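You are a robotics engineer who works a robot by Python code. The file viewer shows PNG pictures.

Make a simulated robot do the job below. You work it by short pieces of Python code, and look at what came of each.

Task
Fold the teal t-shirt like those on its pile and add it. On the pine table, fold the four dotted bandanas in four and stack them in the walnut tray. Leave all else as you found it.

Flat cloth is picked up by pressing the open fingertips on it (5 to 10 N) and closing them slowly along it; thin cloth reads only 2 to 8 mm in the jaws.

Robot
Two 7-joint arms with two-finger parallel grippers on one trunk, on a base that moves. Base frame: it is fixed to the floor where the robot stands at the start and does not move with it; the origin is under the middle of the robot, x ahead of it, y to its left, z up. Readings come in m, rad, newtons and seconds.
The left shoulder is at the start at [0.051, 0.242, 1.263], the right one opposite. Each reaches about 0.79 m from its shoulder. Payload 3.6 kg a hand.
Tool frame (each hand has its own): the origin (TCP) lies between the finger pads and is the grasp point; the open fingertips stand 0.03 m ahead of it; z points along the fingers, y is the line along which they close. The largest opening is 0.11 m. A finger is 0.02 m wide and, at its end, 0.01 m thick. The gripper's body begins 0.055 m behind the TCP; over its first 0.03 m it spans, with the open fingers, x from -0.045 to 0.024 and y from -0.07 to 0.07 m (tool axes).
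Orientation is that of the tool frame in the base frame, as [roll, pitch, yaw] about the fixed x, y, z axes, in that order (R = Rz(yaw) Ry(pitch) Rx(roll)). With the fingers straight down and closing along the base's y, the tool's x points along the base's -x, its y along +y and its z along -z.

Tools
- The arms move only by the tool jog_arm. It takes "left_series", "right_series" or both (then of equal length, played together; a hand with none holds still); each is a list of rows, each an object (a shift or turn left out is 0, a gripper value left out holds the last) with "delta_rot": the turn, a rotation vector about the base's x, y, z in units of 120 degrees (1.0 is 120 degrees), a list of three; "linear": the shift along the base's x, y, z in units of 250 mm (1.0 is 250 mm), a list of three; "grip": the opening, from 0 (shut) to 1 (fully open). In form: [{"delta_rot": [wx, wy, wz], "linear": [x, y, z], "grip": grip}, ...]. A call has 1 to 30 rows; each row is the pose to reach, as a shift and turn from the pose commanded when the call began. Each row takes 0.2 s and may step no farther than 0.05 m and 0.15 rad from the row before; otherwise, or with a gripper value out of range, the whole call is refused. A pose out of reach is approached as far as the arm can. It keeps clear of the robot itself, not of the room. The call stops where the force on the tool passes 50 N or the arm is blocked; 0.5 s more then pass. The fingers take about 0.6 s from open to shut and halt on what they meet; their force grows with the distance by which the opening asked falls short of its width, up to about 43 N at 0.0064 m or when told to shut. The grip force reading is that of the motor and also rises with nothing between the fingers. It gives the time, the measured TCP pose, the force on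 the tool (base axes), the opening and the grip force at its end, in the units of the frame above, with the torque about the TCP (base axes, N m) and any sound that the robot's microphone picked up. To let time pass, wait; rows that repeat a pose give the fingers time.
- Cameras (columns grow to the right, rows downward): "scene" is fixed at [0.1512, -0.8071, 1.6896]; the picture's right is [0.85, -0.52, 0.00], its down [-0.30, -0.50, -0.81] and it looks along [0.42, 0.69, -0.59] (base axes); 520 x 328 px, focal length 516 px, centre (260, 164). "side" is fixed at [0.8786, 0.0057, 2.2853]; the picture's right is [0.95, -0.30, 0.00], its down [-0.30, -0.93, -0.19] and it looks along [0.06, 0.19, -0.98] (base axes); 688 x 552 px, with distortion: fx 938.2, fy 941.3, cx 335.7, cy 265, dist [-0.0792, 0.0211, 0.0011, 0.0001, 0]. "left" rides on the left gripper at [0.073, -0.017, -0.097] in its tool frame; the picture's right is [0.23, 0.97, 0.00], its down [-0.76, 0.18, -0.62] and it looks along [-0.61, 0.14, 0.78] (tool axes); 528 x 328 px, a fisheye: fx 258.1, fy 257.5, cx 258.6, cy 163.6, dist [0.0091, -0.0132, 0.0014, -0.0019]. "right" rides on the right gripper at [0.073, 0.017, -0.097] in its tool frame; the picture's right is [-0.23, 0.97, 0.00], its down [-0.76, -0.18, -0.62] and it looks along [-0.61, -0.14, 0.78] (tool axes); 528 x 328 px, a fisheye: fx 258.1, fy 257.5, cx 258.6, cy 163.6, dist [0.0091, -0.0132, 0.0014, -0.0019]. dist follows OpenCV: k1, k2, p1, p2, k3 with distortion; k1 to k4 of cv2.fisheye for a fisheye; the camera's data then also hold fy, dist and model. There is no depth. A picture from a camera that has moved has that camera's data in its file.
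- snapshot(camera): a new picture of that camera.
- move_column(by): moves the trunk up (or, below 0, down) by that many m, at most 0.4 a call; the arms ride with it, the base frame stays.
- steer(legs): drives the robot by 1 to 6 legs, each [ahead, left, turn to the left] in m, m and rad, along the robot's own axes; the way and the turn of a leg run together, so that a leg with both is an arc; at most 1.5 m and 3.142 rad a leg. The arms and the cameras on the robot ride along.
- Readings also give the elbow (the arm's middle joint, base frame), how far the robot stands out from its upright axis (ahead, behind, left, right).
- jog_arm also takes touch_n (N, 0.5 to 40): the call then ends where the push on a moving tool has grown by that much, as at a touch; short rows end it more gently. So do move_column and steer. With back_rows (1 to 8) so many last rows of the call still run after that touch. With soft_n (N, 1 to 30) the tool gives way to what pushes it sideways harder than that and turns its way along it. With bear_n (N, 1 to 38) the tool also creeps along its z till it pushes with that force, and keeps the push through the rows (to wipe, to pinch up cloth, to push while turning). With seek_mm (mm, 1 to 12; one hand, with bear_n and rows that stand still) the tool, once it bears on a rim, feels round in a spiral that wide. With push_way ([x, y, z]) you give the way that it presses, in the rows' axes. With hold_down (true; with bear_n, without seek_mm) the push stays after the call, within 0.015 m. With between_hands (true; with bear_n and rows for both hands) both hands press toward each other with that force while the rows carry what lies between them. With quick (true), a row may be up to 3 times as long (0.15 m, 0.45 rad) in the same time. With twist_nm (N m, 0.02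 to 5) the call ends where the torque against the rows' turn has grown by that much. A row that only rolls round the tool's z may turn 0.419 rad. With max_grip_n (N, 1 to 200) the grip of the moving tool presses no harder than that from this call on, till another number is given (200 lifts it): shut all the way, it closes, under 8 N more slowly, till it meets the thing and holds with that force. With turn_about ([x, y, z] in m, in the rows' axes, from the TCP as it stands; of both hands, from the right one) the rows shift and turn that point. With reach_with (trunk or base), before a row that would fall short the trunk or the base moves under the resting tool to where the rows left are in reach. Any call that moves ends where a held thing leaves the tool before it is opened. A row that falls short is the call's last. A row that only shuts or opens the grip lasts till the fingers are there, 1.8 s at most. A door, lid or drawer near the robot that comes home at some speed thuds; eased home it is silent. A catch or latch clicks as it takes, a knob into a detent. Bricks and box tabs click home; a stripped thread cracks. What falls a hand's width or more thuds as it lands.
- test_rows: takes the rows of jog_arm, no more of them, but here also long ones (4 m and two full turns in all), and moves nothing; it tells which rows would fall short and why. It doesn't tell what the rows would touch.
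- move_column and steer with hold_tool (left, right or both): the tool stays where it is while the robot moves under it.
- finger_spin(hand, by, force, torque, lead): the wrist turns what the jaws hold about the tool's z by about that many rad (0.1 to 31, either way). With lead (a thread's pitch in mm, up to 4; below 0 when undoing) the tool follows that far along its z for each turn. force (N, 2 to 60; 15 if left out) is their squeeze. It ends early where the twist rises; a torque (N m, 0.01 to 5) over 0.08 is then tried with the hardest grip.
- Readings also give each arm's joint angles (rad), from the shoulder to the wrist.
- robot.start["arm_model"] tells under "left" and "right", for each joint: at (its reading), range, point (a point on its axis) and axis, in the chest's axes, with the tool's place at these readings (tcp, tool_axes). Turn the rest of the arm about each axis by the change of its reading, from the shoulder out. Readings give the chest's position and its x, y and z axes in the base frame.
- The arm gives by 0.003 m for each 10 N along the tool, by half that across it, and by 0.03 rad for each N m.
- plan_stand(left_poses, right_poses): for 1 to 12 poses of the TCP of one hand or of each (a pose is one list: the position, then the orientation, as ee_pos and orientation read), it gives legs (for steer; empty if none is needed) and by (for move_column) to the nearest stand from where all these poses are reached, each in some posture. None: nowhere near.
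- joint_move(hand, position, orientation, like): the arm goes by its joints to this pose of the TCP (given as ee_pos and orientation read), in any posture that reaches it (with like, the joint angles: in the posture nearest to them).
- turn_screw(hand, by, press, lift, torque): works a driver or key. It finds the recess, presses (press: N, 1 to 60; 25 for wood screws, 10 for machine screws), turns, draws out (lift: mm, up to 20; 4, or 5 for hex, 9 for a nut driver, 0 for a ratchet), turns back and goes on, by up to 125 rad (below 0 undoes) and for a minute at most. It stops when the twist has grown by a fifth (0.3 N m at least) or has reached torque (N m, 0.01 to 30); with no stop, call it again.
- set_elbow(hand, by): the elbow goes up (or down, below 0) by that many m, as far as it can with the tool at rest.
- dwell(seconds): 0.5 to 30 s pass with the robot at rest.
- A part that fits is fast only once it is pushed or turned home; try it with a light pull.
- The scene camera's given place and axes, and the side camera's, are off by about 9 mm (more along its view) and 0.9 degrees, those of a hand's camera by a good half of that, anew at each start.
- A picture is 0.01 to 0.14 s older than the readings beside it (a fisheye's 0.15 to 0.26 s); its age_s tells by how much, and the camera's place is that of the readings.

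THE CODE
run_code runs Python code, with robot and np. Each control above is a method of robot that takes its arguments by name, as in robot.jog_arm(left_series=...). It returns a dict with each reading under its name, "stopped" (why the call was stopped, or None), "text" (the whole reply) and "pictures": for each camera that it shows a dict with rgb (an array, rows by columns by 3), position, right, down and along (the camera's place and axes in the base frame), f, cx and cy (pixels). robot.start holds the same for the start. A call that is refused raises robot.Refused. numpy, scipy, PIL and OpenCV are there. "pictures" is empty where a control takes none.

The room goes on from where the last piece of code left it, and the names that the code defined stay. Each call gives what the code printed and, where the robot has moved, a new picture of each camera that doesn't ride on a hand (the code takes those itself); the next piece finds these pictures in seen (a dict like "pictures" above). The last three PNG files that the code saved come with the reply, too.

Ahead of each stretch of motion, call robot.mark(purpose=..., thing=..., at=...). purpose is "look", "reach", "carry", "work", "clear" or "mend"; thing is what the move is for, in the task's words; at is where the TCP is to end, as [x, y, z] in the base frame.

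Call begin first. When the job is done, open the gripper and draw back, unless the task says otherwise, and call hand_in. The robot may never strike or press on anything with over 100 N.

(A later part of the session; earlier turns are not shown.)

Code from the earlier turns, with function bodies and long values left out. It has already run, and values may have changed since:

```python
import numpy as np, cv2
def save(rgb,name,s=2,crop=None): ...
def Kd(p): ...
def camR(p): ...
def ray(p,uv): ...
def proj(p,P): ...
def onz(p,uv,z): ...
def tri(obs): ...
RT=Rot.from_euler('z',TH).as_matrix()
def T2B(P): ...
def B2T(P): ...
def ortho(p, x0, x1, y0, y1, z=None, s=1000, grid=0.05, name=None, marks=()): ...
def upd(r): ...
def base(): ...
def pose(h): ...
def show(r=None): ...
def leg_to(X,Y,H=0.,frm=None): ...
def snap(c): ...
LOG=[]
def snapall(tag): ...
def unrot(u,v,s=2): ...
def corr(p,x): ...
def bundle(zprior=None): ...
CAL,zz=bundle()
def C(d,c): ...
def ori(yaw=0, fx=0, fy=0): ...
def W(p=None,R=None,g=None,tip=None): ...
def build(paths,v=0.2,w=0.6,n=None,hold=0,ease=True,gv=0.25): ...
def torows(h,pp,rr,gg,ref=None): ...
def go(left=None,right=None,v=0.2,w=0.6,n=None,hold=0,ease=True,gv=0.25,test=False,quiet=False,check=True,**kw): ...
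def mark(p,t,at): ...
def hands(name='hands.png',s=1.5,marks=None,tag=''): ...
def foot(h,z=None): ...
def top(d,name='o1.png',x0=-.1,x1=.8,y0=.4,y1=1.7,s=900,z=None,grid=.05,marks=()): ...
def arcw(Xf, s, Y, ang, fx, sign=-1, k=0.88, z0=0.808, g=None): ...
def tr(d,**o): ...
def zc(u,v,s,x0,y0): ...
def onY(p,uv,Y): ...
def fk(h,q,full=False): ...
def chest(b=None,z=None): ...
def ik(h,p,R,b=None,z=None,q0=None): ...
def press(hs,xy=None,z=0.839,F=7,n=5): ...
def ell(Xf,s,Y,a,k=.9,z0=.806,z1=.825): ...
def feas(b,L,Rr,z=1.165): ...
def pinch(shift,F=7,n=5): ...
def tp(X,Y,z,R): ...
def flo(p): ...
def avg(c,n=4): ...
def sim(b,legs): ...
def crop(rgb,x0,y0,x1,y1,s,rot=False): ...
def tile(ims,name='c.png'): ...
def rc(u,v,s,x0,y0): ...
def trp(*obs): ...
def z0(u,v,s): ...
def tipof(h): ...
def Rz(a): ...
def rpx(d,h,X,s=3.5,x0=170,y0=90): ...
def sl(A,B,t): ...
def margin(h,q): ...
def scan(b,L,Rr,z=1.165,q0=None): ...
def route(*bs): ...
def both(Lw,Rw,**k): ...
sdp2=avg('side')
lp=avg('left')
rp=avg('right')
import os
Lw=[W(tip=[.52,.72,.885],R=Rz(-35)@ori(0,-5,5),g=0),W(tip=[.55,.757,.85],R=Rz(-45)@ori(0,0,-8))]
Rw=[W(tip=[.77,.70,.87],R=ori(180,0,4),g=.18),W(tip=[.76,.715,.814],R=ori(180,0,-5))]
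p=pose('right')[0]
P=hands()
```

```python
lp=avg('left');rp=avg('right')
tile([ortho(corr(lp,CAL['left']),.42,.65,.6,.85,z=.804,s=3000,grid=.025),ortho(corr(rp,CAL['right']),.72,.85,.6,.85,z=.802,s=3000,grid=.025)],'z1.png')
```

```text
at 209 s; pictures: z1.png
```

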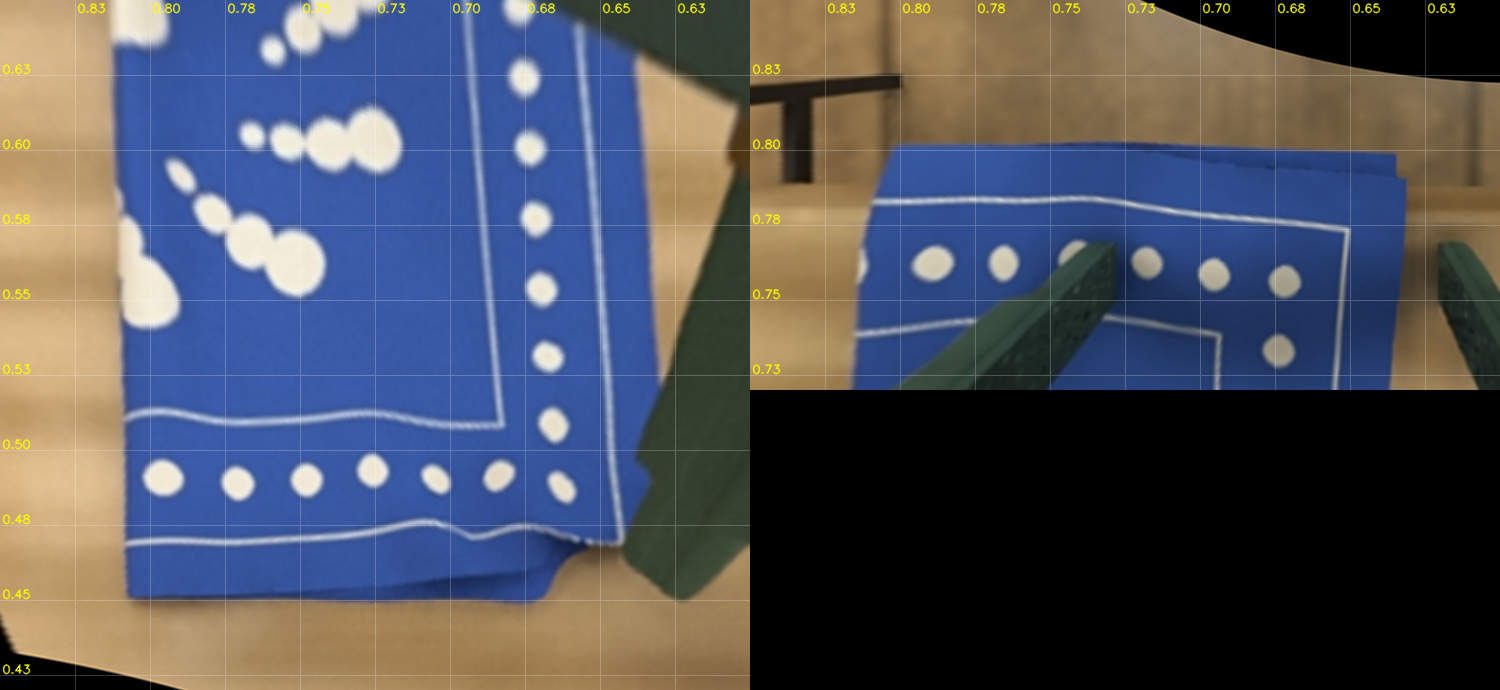

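```python
p=pose('right')[0]
mark('work','blue bandana',p+[.018,0,0])
go(right=W(p+[.018,0,0]),n=4,ease=False,hold=1,bear_n=3,check=False)
P=hands()
tile([ortho(C(P,'left'),.42,.65,.6,.85,z=.804,s=2400,grid=.025),ortho(C(P,'right'),.72,.85,.6,.85,z=.802,s=3000,grid=.025)],'z1.png')
```

```text
t 210.0 stop: None base [1.057 0.374 2.372] chestz 1.1644
  l [0.449  0.6544 0.8891] z [-0.15 -0.15 -0.98] y [ 0.69  0.69 -0.21] F [ 0.1 -0.4  0.2] gap 0.0 gf 33.1 elb [0.59 0.42 1.05] q [1.31, 0.25, -0.9, 0.93, 1.54, -2.29, -1.87]
  r [0.7779 0.6738 0.8333] z [-0.01  0.01 -1.  ] y [ 0.   -1.   -0.01] F [-0.4  0.   3.6] gap 0.1046 gf 0.6 elb [1.01 0.84 1.04] q [1.34, 0.3, -1.57, 1.8, 1.76, -1.87, 1.33]
at 211 s; pictures: scene, side, hands.png, z1.png
```

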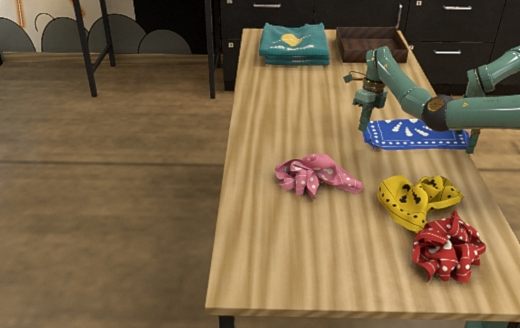

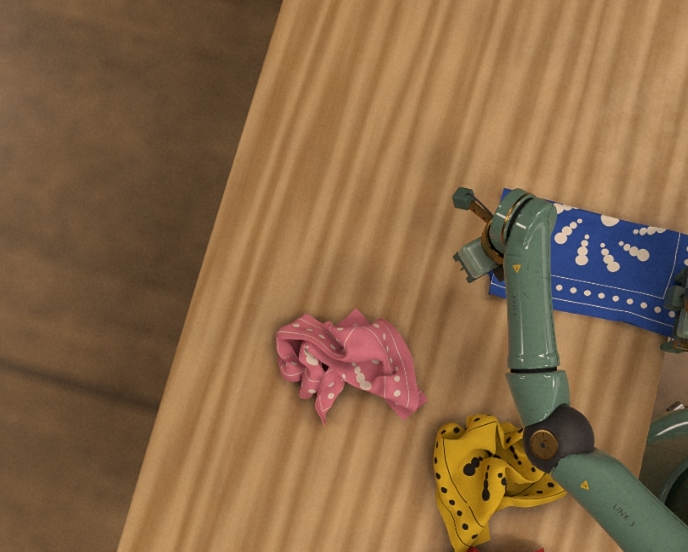

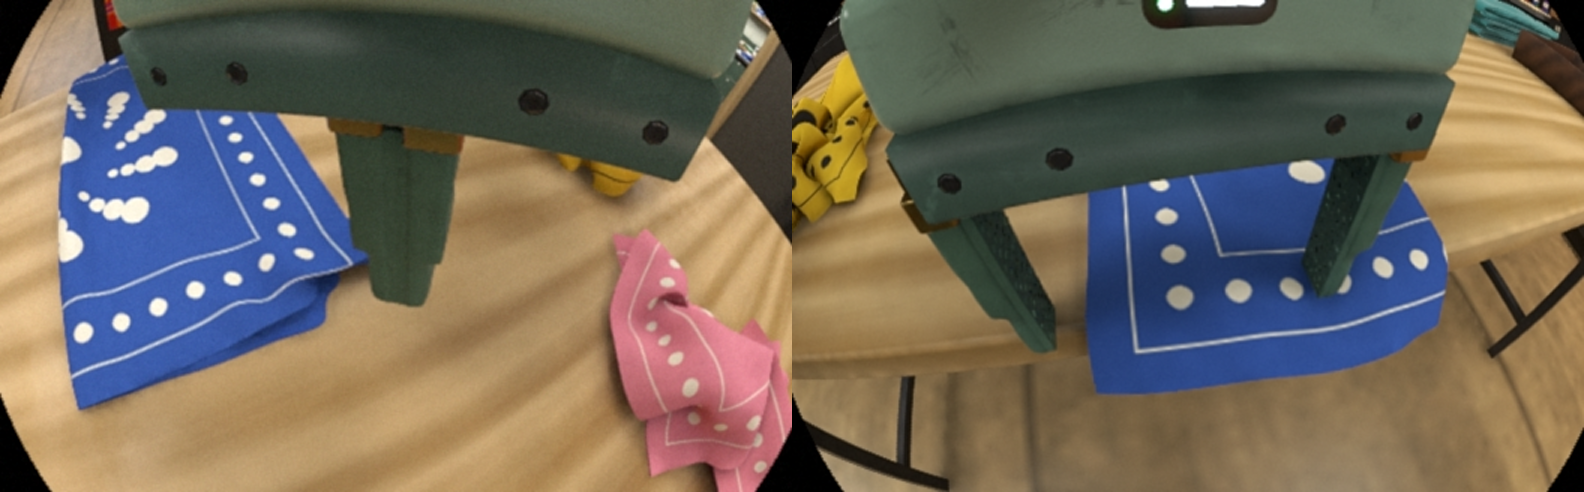

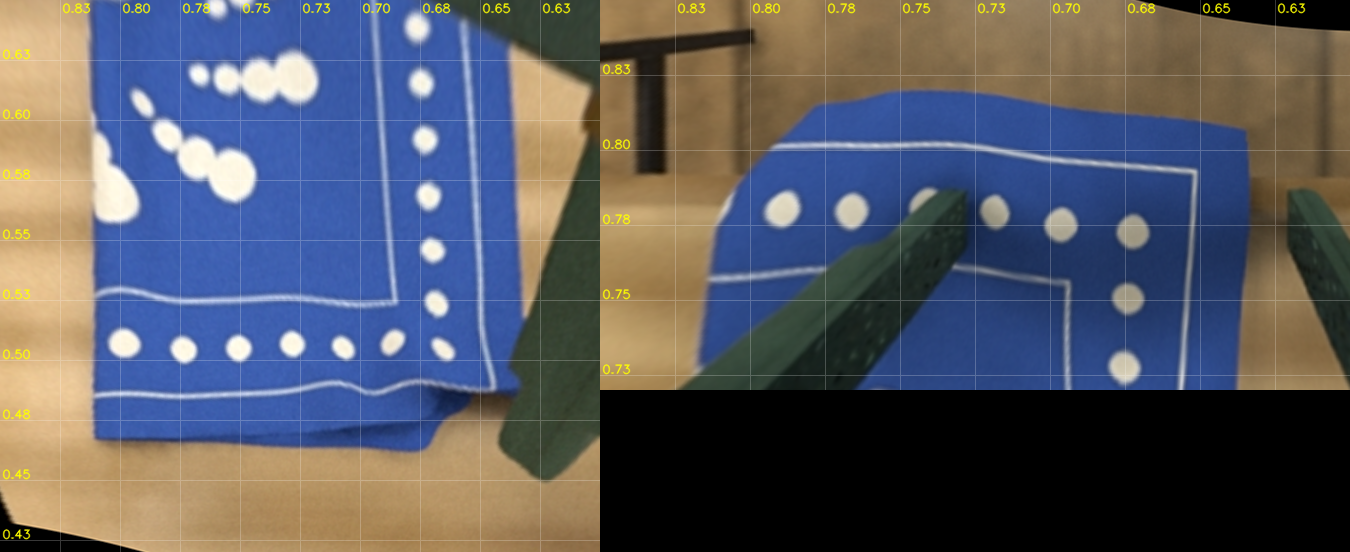

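```python
mark('reach','blue bandana',[.86,.78,.81])
both([W(tip=[.46,.65,.9]),W(tip=[.53,.62,.96],R=Rz(20)@ori(0,-10,10),g=.36)],[W(tip=[.778,.674,.86]),W(tip=[.76,.74,.95],R=ori(215,-15,15),g=.36)],quiet=True)
r=upd(robot.steer(legs=route((1.38,.72,180)))); show()
HL=Rz(7)@ori(90,-88,0); HR=Rz(-7)@ori(270,-88,0)
Lw=[W(tip=[.86,.60,.92],R=sl(pose('left')[1],HL,.55)),W(tip=[.855,.64,.81],R=HL)]
Rw=[W(tip=[.86,.80,.92],R=sl(pose('right')[1],HR,.55)),W(tip=[.855,.792,.81],R=HR)]
both(Lw,Rw,test=True)
```

```text
leg dist 0.46 edge dist 0.28
t 217.7 stop: None base [1.378 0.716 3.138] chestz 1.1648
  l [0.8339 0.5298 0.9894] z [-0.24 -0.08 -0.97] y [-0.87  0.45  0.18] F [ 0.7 -0.2  0.3] gap 0.038 gf 0.0 elb [1.04 0.32 1.09] q [1.44, 0.62, -1.13, 1.77, 1.96, -2.29, -0.2]
  r [0.9196 0.7743 0.9772] z [-0.35  0.01 -0.93] y [ 0.92 -0.19 -0.35] F [ 0.6 -0.4  0.7] gap 0.0393 gf 0.2 elb [1.01 1.06 1.12] q [1.59, 0.42, -1.44, 2.05, 1.84, -2.11, 0.9]
13 rows: every row is in reach
at 218 s; pictures: scene, side
```

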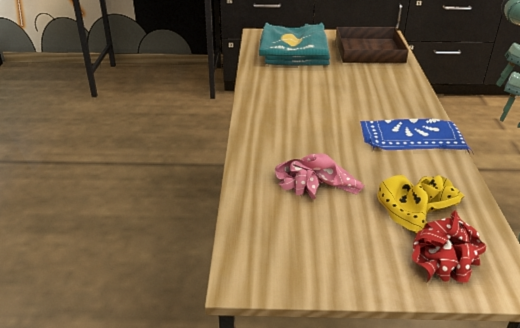

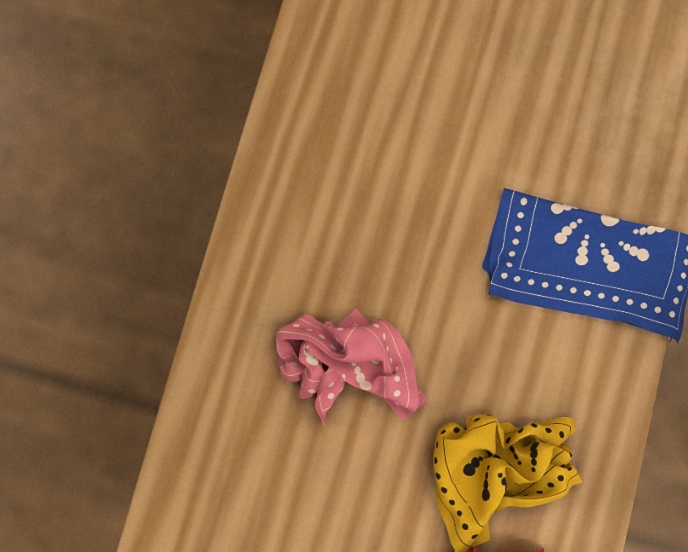

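```python
Lw[1]=W(tip=[.84,.643,.803],R=HL);Rw[1]=W(tip=[.84,.795,.803],R=HR)
both(Lw,Rw,w=.65)
def uphands(name='hands.png',s=1.5,marks=None):
    d=snapall(''); ims=[]
    for h in('left','right'):
        im=cv2.resize(d[h]['rgb'][::-1,::-1].copy(),None,fx=s,fy=s,interpolation=cv2.INTER_CUBIC)
        for m in (marks or {}).get(h,[]):
            q=(np.array([527.5,327.5])-proj(C(d,h),T2B(m))[0])*s; cv2.circle(im,(int(q[0]),int(q[1])),3,(255,0,255),1,cv2.LINE_AA)
        im=im[int(70*s):,int(110*s):int(420*s)]
        ims.append(np.rot90(im,-1 if h=='left' else 1))
    tile(ims,name); return d
edge=[[.784,y,.801] for y in np.arange(.6,.86,.025)]
P=uphands(s=2.5,marks={'left':edge,'right':edge})
```

```text
t 220.6 stop: None base [1.378 0.716 3.14 ] chestz 1.1649
  l [0.8701 0.6469 0.8041] z [-0.99 -0.12 -0.03] y [-0.03 -0.    1.  ] F [1.2 0.2 0.3] gap 0.038 gf 0.0 elb [1.11 0.41 0.92] q [0.83, 0.31, -1.65, 1.56, -0.28, -1.88, 0.9]
  r [0.8702 0.7912 0.8038] z [-0.99  0.12 -0.03] y [ 0.03 -0.01 -1.  ] F [ 0.5 -1.1  0.2] gap 0.0393 gf 0.0 elb [1.05 1.   0.98] q [1.17, 0.22, -2.12, 1.57, 0.29, -2.22, 1.39]
at 221 s; pictures: scene, side, hands.png
```

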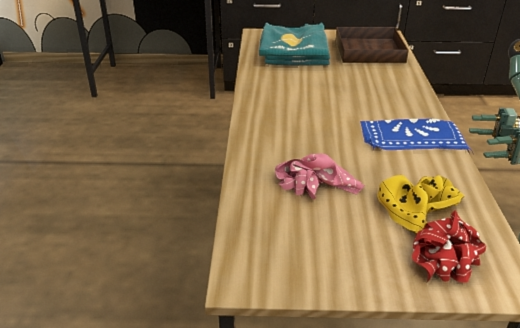

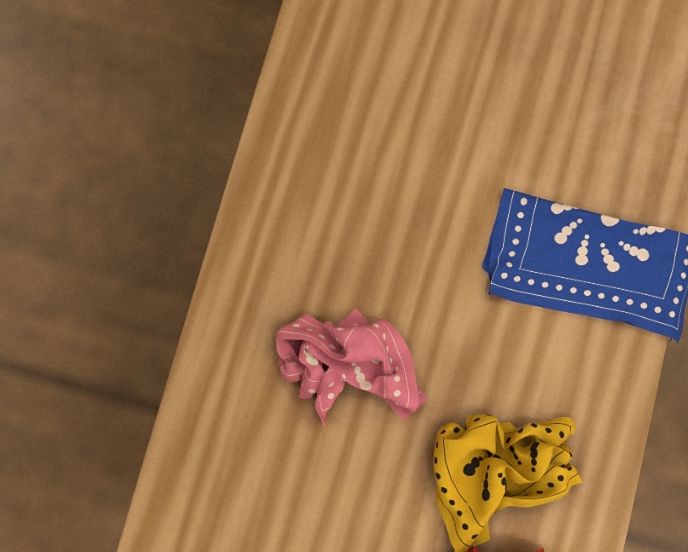

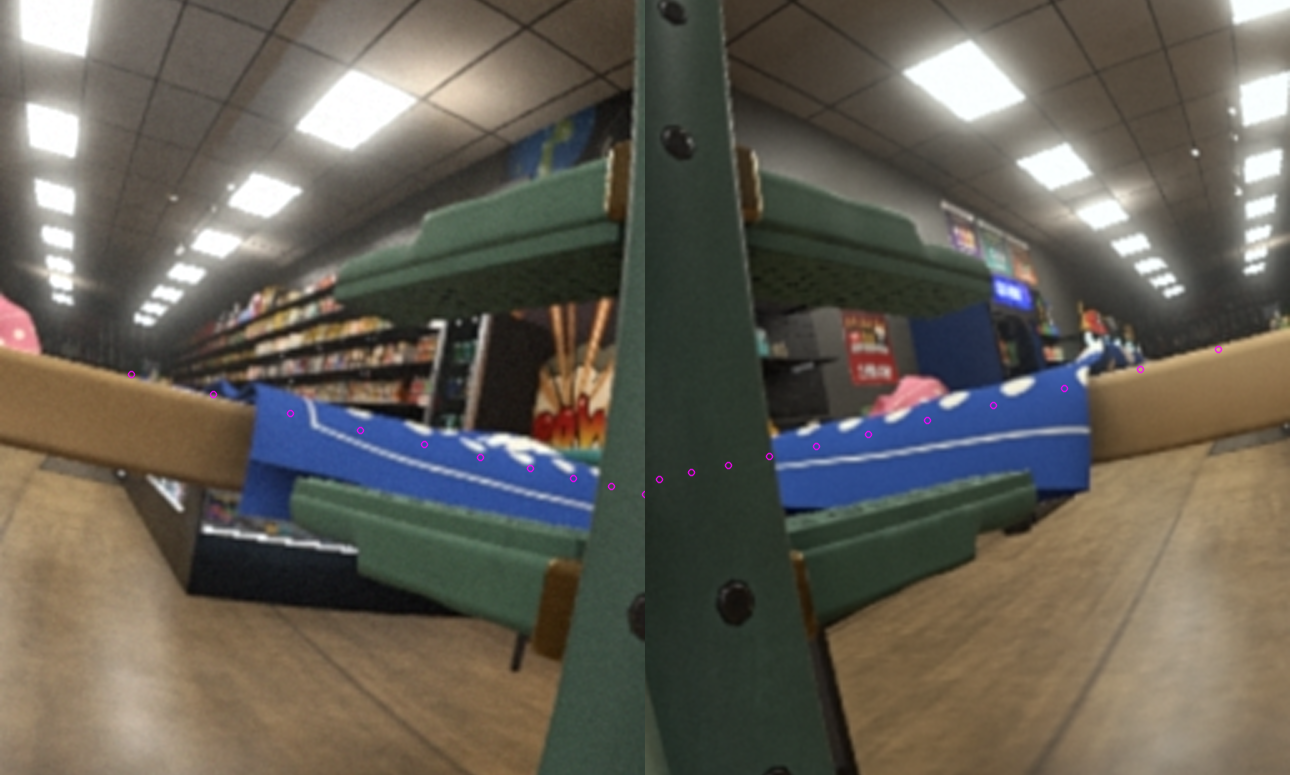

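```python
def upx(h,u,v,s=2.5):
    Hh=int(328*s)-int(70*s); Wd=int(420*s)-int(110*s)
    if h=='left': x=v; y=Hh-1-u
    else: u=u-Hh; y=u; x=Wd-1-v
    return unrot(x+int(110*s),y+int(70*s),s)
sdp2=avg('side');scp2=avg('scene')
tile([crop(sdp2['rgb'],640,290,688,355,10),crop(scp2['rgb'],440,112,480,160,12)],'z1.png')
for nm,h,uv in(('topL','left',(247,460)),('botL','left',(240,515)),('lineL','left',(315,425)),('foldR','right',(1088,490)),('lineR','right',(1088,430))):
    p=C(P,h); v=ray(p,upx(h,*uv))[0]@RT; o=B2T(p['position'])
    print(nm,[(o+v*(X-o[0])/v[0]).round(3).tolist() for X in(.79,.80,.81)])
```

```text
topL [[0.79, 0.638, 0.784], [0.8, 0.635, 0.785], [0.81, 0.632, 0.785]]
botL [[0.79, 0.639, 0.768], [0.8, 0.636, 0.769], [0.81, 0.633, 0.771]]
lineL [[0.79, 0.657, 0.799], [0.8, 0.653, 0.798], [0.81, 0.648, 0.798]]
foldR [[0.79, 0.802, 0.769], [0.8, 0.805, 0.77], [0.81, 0.808, 0.771]]
lineR [[0.79, 0.806, 0.787], [0.8, 0.809, 0.787], [0.81, 0.811, 0.787]]
at 221 s; pictures: z1.png
```

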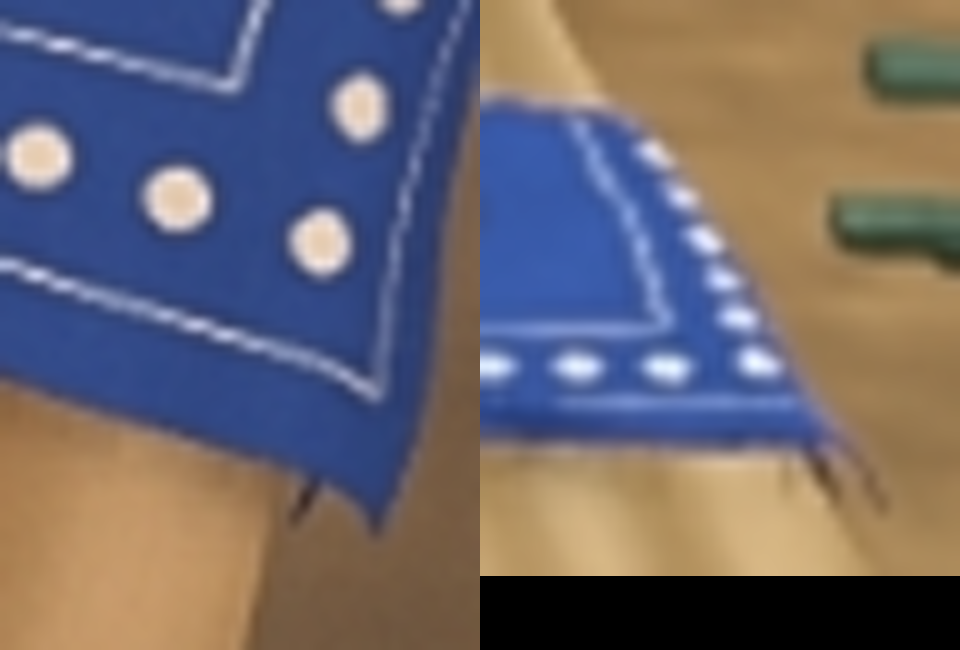

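```python
SL=Rz(6)@ori(90,-103,0); SR=Rz(-6)@ori(270,-103,0)
def low(h,X,Y,z,R,g):
    up=R[:,1]*np.sign(R[2,1]); return W(tip=np.array([X,Y,z])+up*g*.11/2,R=R,g=g)
YL,YR=.652,.789
def scoop(pts,g=.5): return [low('left',X,YL,z,SL,g) for X,z in pts],[low('right',X,YR,z,SR,g) for X,z in pts]
mark('reach','blue bandana',[.82,YR,.795])
both(*scoop([(.815,.762),(.783,.763)]),v=.08)
P=uphands(s=2.5,marks={'left':edge,'right':edge})
```

```text
t 222.9 stop: None base [1.378 0.716 3.14 ] chestz 1.1643
  l [0.8174 0.6561 0.7833] z [-0.97 -0.1   0.22] y [0.22 0.02 0.97] F [ 1.2 -0.3  0.3] gap 0.0541 gf 0.1 elb [1.16 0.48 0.88] q [0.57, 0.08, -1.14, 1.03, -1.19, -1.41, 0.96]
  r [0.8176 0.7857 0.7832] z [-0.97  0.11  0.23] y [-0.23  0.03 -0.97] F [ 0.3 -1.1  0. ] gap 0.0545 gf 0.1 elb [1.06 0.95 0.96] q [1.1, 0.03, -2.23, 1.04, 0.14, -2.11, 1.54]
at 223 s; pictures: scene, side, hands.png
```

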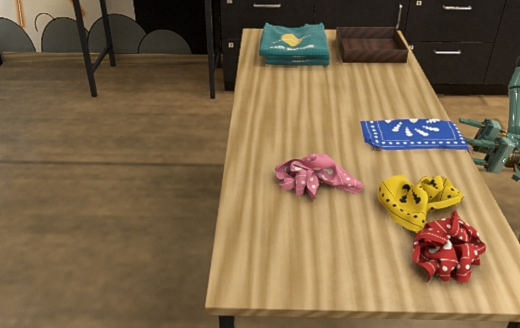

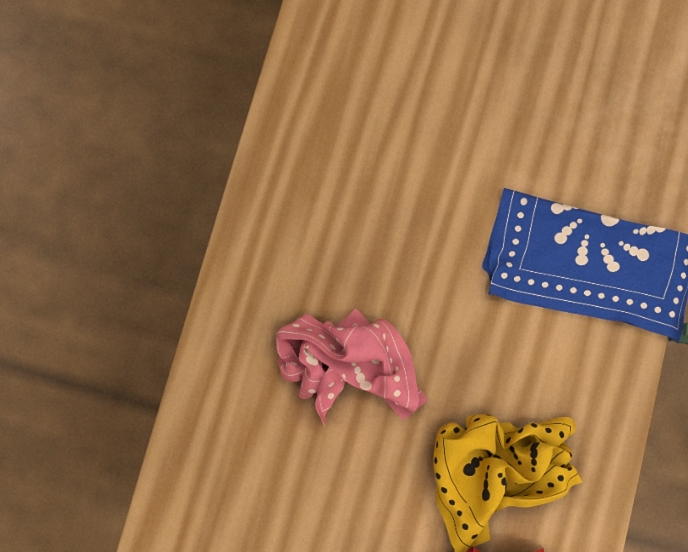

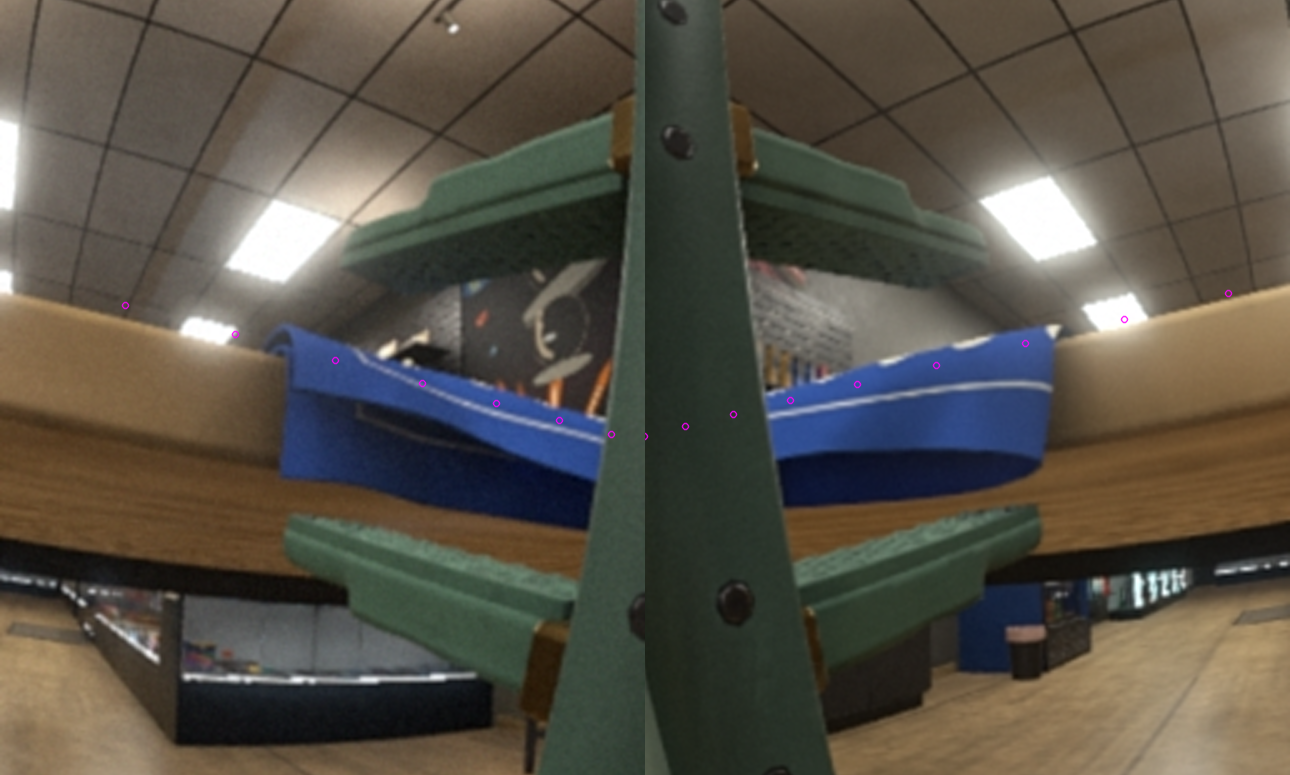

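```python
P0=LOG[-2]
trp(('left',P0['left'],upx('left',240,515)),('left',P['left'],upx('left',281,476)),('side',sdp2,zc(293,525,10,640,290)))
trp(('left',P0['left'],upx('left',247,460)),('left',P['left'],upx('left',288,387)),('side',sdp2,zc(378,535,10,640,290)))
trp(('right',P0['right'],upx('right',1088,490)),('right',P['right'],upx('right',1042,460)))
for h,uv in(('left',(20,408)),('left',(270,458)),('right',(1060,448)),('right',(1280,405))):
    p=C(P,h); v=ray(p,upx(h,*uv))[0]@RT; o=B2T(p['position']); print(h,o.round(3),[(o+v*(X-o[0])/v[0]).round(3).tolist() for X in(.78,.79)])
def fp(d,h,X,s=2.5):
    q=(np.array([527.5,327.5])-proj(C(d,h),T2B(X))[0])*s-(int(110*s),int(70*s)); Hh=int(328*s)-int(70*s); Wd=int(420*s)-int(110*s)
    return (Hh-q[1],q[0]) if h=='left' else (Hh+q[1],Wd-q[0])
for h in('left','right'):
    p,R=pose(h); up=R[:,1]*np.sign(R[2,1]); print(np.round(fp(P,h,p+R@[.01,0,.03]-up*.027)))
```

```text
[0.797 0.636 0.769] [[0.7, -0.6], [-0.2, 4.2], [-0.6, 0.8]]
[0.805 0.634 0.785] [[0.5, 0.7], [0.6, 6.1], [-1.3, 1.6]]
[0.796 0.805 0.77 ] [[-0.4, -0.8], [0.4, 1.1]]
left [0.911 0.588 0.746] [[0.78, 0.583, 0.776], [0.79, 0.583, 0.774]]
left [0.911 0.588 0.746] [[0.78, 0.638, 0.776], [0.79, 0.634, 0.774]]
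right [0.923 0.849 0.746] [[0.78, 0.805, 0.775], [0.79, 0.808, 0.773]]
right [0.923 0.849 0.746] [[0.78, 0.856, 0.775], [0.79, 0.856, 0.773]]
[291. 516.]
[1039.  498.]
at 223 s; pictures: none, as the robot has not moved
```

```python
both(*scoop([(.786,.769),(.794,.776),(.802,.786),(.805,.796),(.7915,.799)]),v=.035)
P=uphands(s=2.5,marks={'left':edge,'right':edge})
```

```text
t 225.1 stop: None base [1.378 0.716 3.14 ] chestz 1.1643
  l [0.8266 0.6545 0.8185] z [-0.97 -0.1   0.22] y [0.22 0.02 0.97] F [1.3 0.  0.4] gap 0.0541 gf 0.0 elb [1.17 0.45 0.87] q [0.54, 0.15, -1.12, 1.26, -1.13, -1.39, 0.78]
  r [0.8269 0.7848 0.8184] z [-0.97  0.1   0.22] y [-0.22  0.02 -0.97] F [ 0.3 -1.1  0.2] gap 0.0545 gf 0.1 elb [1.05 0.97 0.98] q [1.16, 0.12, -2.16, 1.27, 0.13, -2.2, 1.48]
at 225 s; pictures: scene, side, hands.png
```

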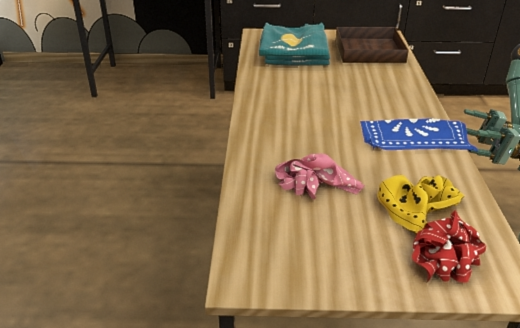

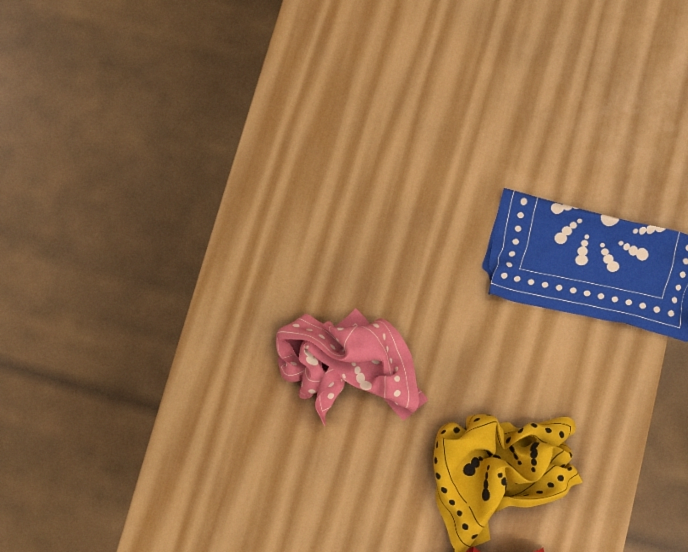

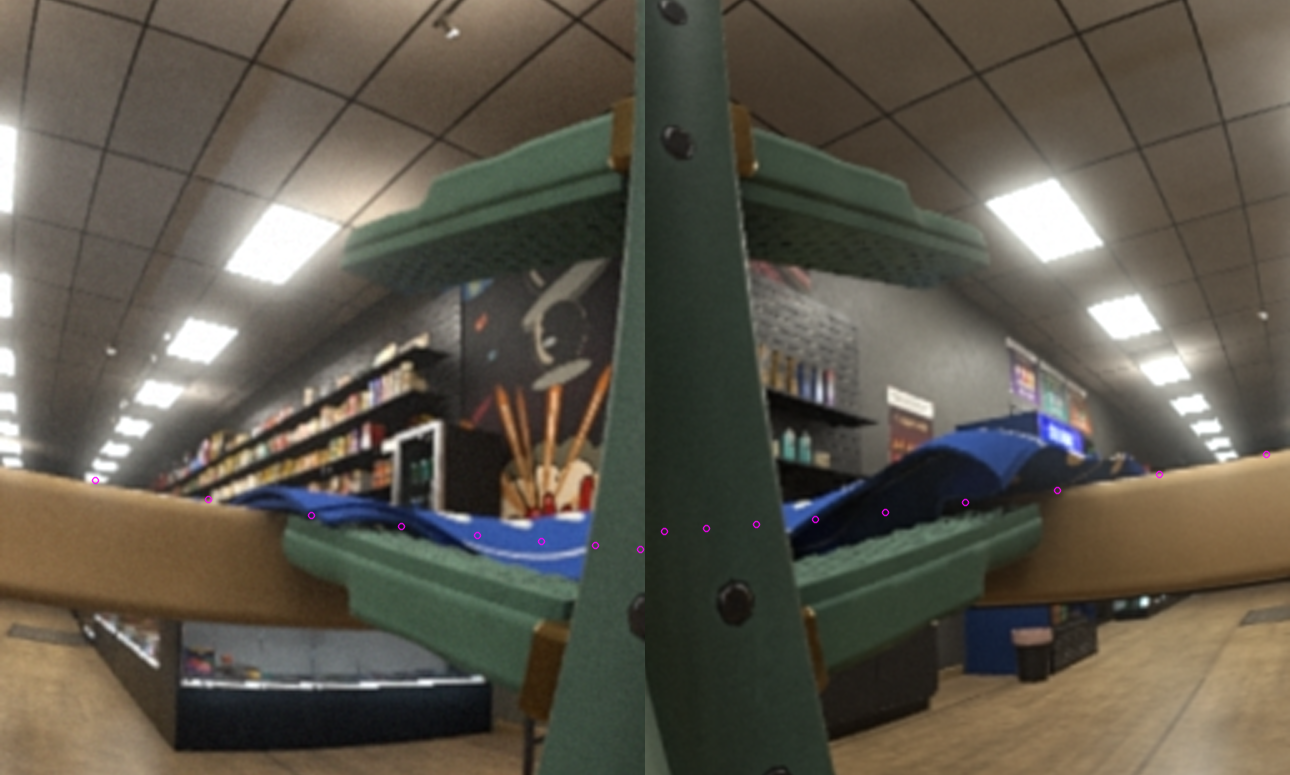

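```python
both(*scoop([(.7915,.80)],g=0),n=4,ease=False,hold=2)
tl=tipof('left');tr_=tipof('right')
def RLf(t): return Rz(6)@ori(90,-t,0)
def RRf(t): return Rz(-6)@ori(270,-t,0)
pts=((.785,.83,98),(.75,.93,80),(.72,1.07,60),(.73,1.235,50))
mark('carry','blue bandana',[.75,YR,1.25])
both([W(tip=[x,YL,z],R=RLf(t)) for x,z,t in pts],[W(tip=[x,YR,z],R=RRf(t)) for x,z,t in pts],v=.16)
P=hands(); tile([crop(P['scene']['rgb'],390,0,520,150,5)],'z1.png')
```

```text
t 226.7 stop: None base [1.378 0.716 3.14 ] chestz 1.1652
  l [0.8211 0.6549 0.7935] z [-0.97 -0.1   0.22] y [0.22 0.03 0.97] F [ 1.  -0.3  0.1] gap 0.0026 gf 43.0 elb [1.17 0.47 0.88] q [0.55, 0.1, -1.13, 1.1, -1.18, -1.4, 0.9]
  r [0.8211 0.786  0.7942] z [-0.97  0.1   0.22] y [-0.22  0.02 -0.98] F [ 0.6 -1.1  1.9] gap 0.0026 gf 43.1 elb [1.05 0.95 0.97] q [1.12, 0.06, -2.21, 1.12, 0.14, -2.14, 1.52]
t 230.3 stop: None base [1.378 0.716 3.14 ] chestz 1.165
  l [0.7527 0.6553 1.2544] z [-0.76 -0.08 -0.64] y [-0.64 -0.06  0.76] F [ 0.8 -0.3 -0.2] gap 0.0026 gf 43.5 elb [1.01 0.58 1.12] q [1.51, -0.33, -0.24, 1.41, 0.79, -2.6, -0.18]
  r [0.7521 0.7865 1.2541] z [-0.76  0.08 -0.64] y [ 0.64 -0.06 -0.77] F [ 1.1 -0.7  0.6] gap 0.0026 gf 43.0 elb [1.03 1.02 1.31] q [2.23, 0.29, -1.57, 1.43, 1.75, -1.79, 0.22]
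at 231 s; pictures: scene, side, hands.png, z1.png
```

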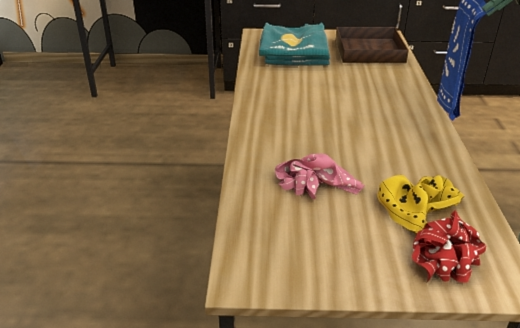

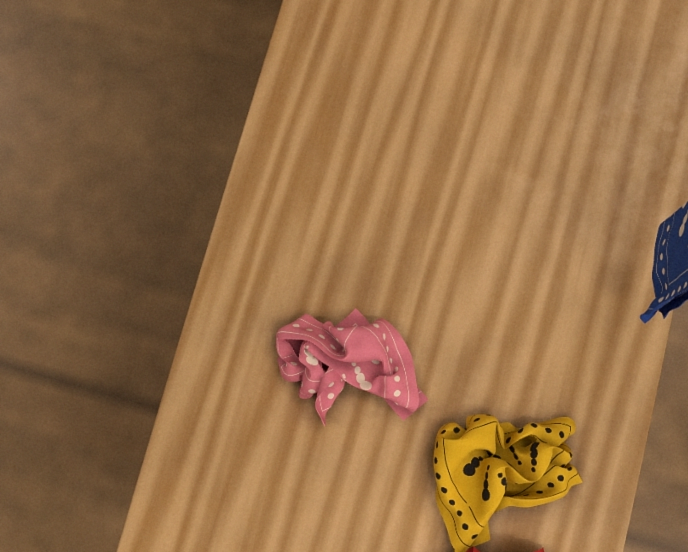

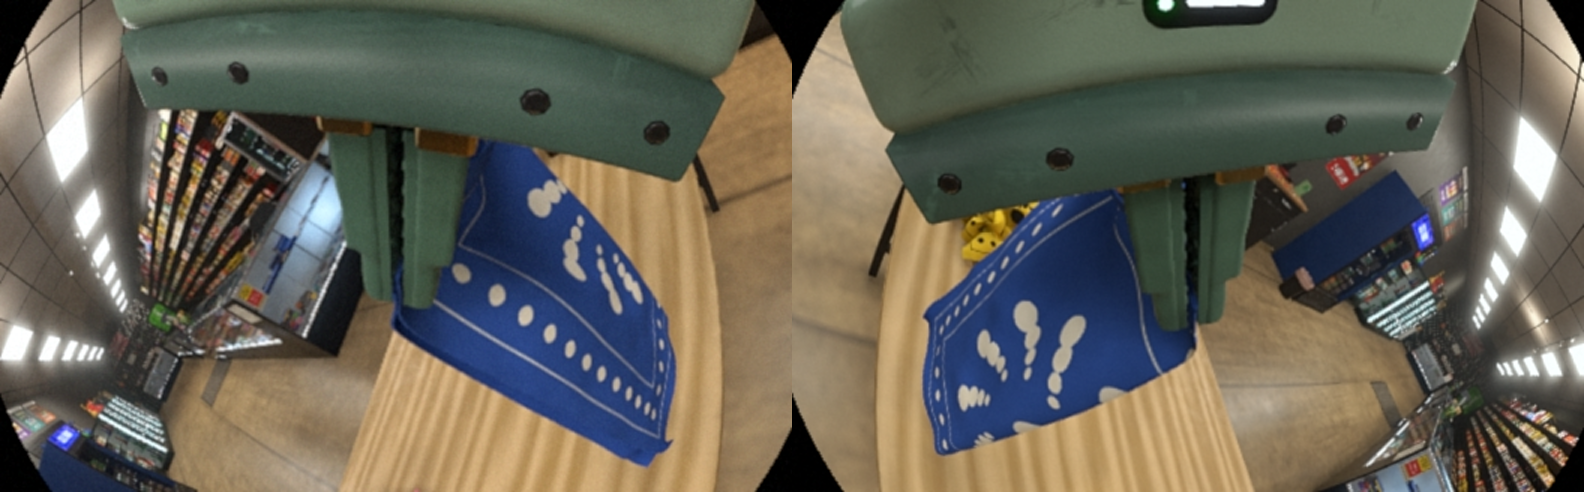

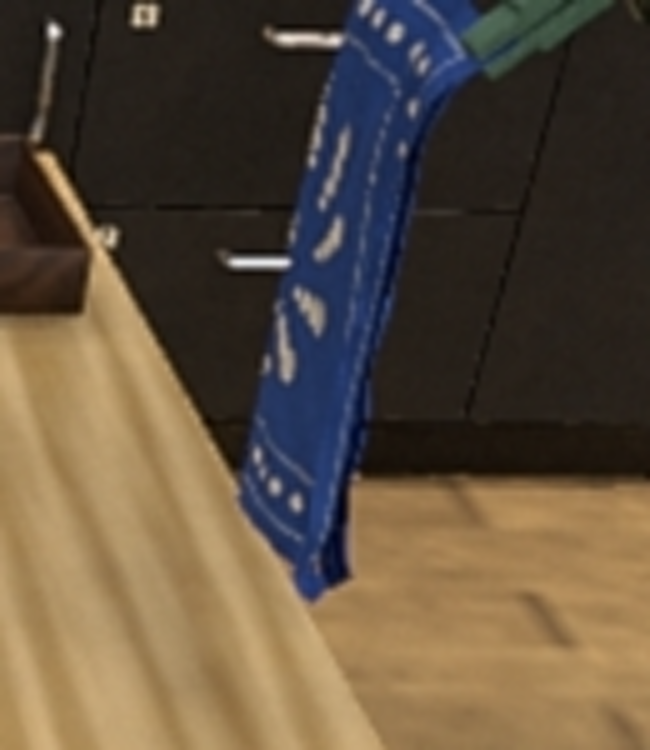

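```python
mark('carry','blue bandana',[.70,1.497,1.19])
r=upd(robot.steer(legs=route((1.23,1.428,180))))
yc=1.43; YL2,YR2=yc-.0685,yc+.0685
both([W(tip=[.66,YL2,1.22],R=RLf(50)),W(tip=[.69,YL2,1.165],R=RLf(50))],[W(tip=[.66,YR2,1.22],R=RRf(50)),W(tip=[.69,YR2,1.165],R=RRf(50))],v=.12,hold=3)
P=hands(); tile([crop(P['scene']['rgb'],320,0,440,80,8)],'z1.png')
```

```text
leg dist 0.52 edge dist 0.45
t 239.3 stop: None base [1.238 1.433 3.132] chestz 1.1671
  l [0.7134 1.3651 1.1842] z [-0.76 -0.08 -0.64] y [-0.64 -0.06  0.77] F [ 1.2 -0.1  0. ] gap 0.0026 gf 43.0 elb [0.87 1.09 1.26] q [2.05, 0.4, -1.43, 1.97, 1.84, -2.21, 0.78]
  r [0.7126 1.4966 1.1843] z [-0.76  0.08 -0.64] y [ 0.64 -0.06 -0.76] F [ 1.1 -0.7  0.6] gap 0.0026 gf 43.5 elb [0.9  1.77 1.32] q [2.29, 0.4, -1.69, 1.96, 1.8, -1.86, 0.68]
at 240 s; pictures: scene, side, hands.png, z1.png
```

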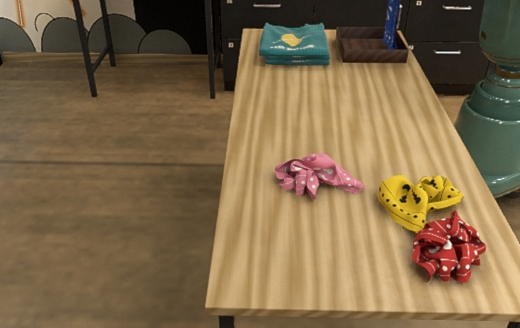

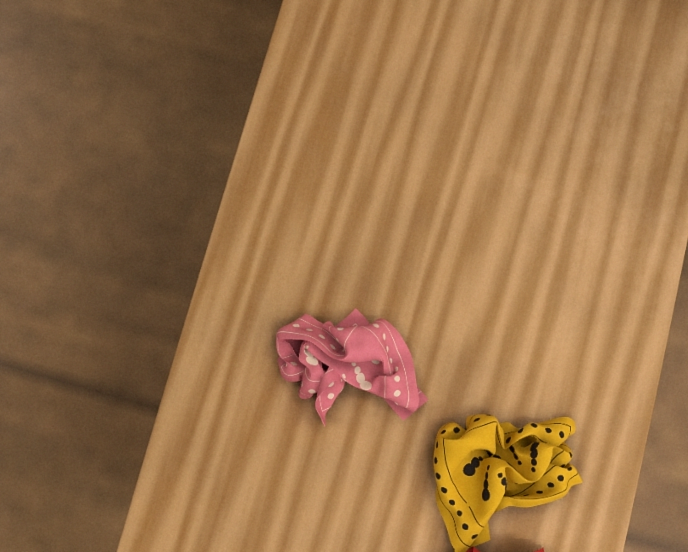

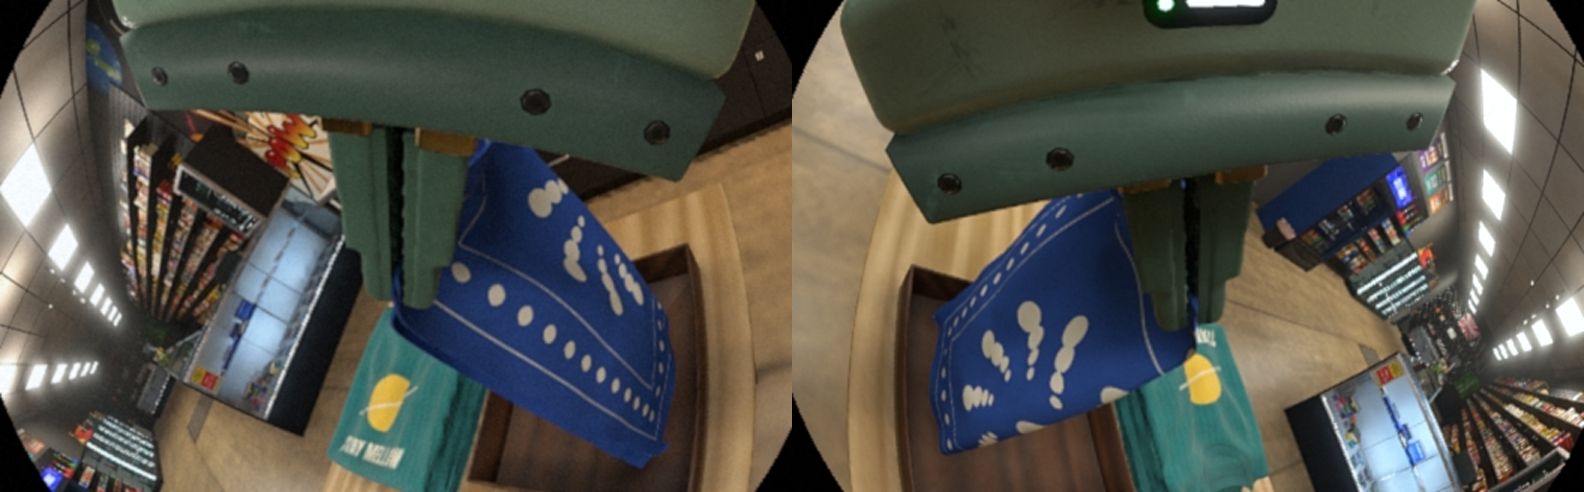

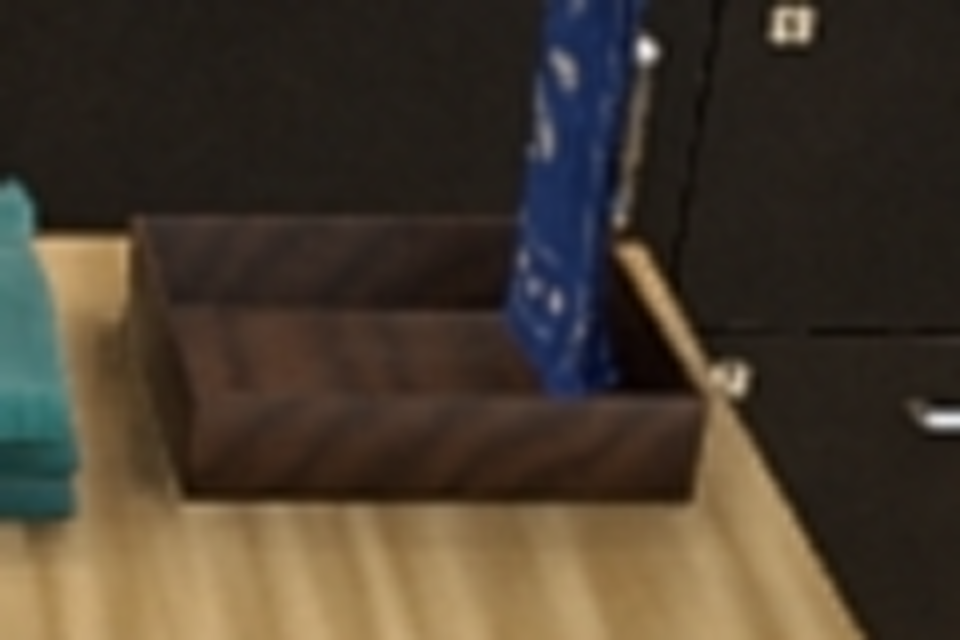

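```python
def pair(pts,YL,YR,**k):
    return both([W(tip=[q[0],YL,q[1]],R=RLf(q[2]),g=q[3] if len(q)>3 else None) for q in pts],[W(tip=[q[0],YR,q[1]],R=RRf(q[2]),g=q[3] if len(q)>3 else None) for q in pts],**k)
mark('work','blue bandana',[.49,YR2,.95])
pair([(.70,1.148,50),(.675,1.117,48),(.60,1.048,44),(.53,.985,40),(.47,.935,36)],YL2,YR2,v=.11)
P=hands()
def tray2(d,z=.812,name='z1.png',s=2200):
    tile([ortho(C(d,'left'),.43,.77,1.27,1.6,z=z,s=s,grid=.025),ortho(C(d,'right'),.43,.77,1.27,1.6,z=z,s=s,grid=.025)],name)
tray2(P)
```

```text
t 244.2 stop: None base [1.238 1.433 3.132] chestz 1.1653
  l [0.4867 1.3631 0.9594] z [-0.58 -0.07 -0.81] y [-0.81 -0.09  0.58] F [ 0.8 -0.3  0. ] gap 0.0026 gf 42.7 elb [0.85 1.23 1.12] q [1.59, -0.02, -1.36, 0.63, 1.22, -1.34, -0.34]
  r [0.4876 1.4971 0.9592] z [-0.59  0.06 -0.81] y [ 0.8  -0.09 -0.59] F [ 0.7 -1.   0.6] gap 0.0026 gf 43.4 elb [0.85 1.63 1.14] q [1.67, -0.04, -1.64, 0.61, 1.44, -1.22, -0.33]
at 244 s; pictures: scene, side, hands.png, z1.png
```

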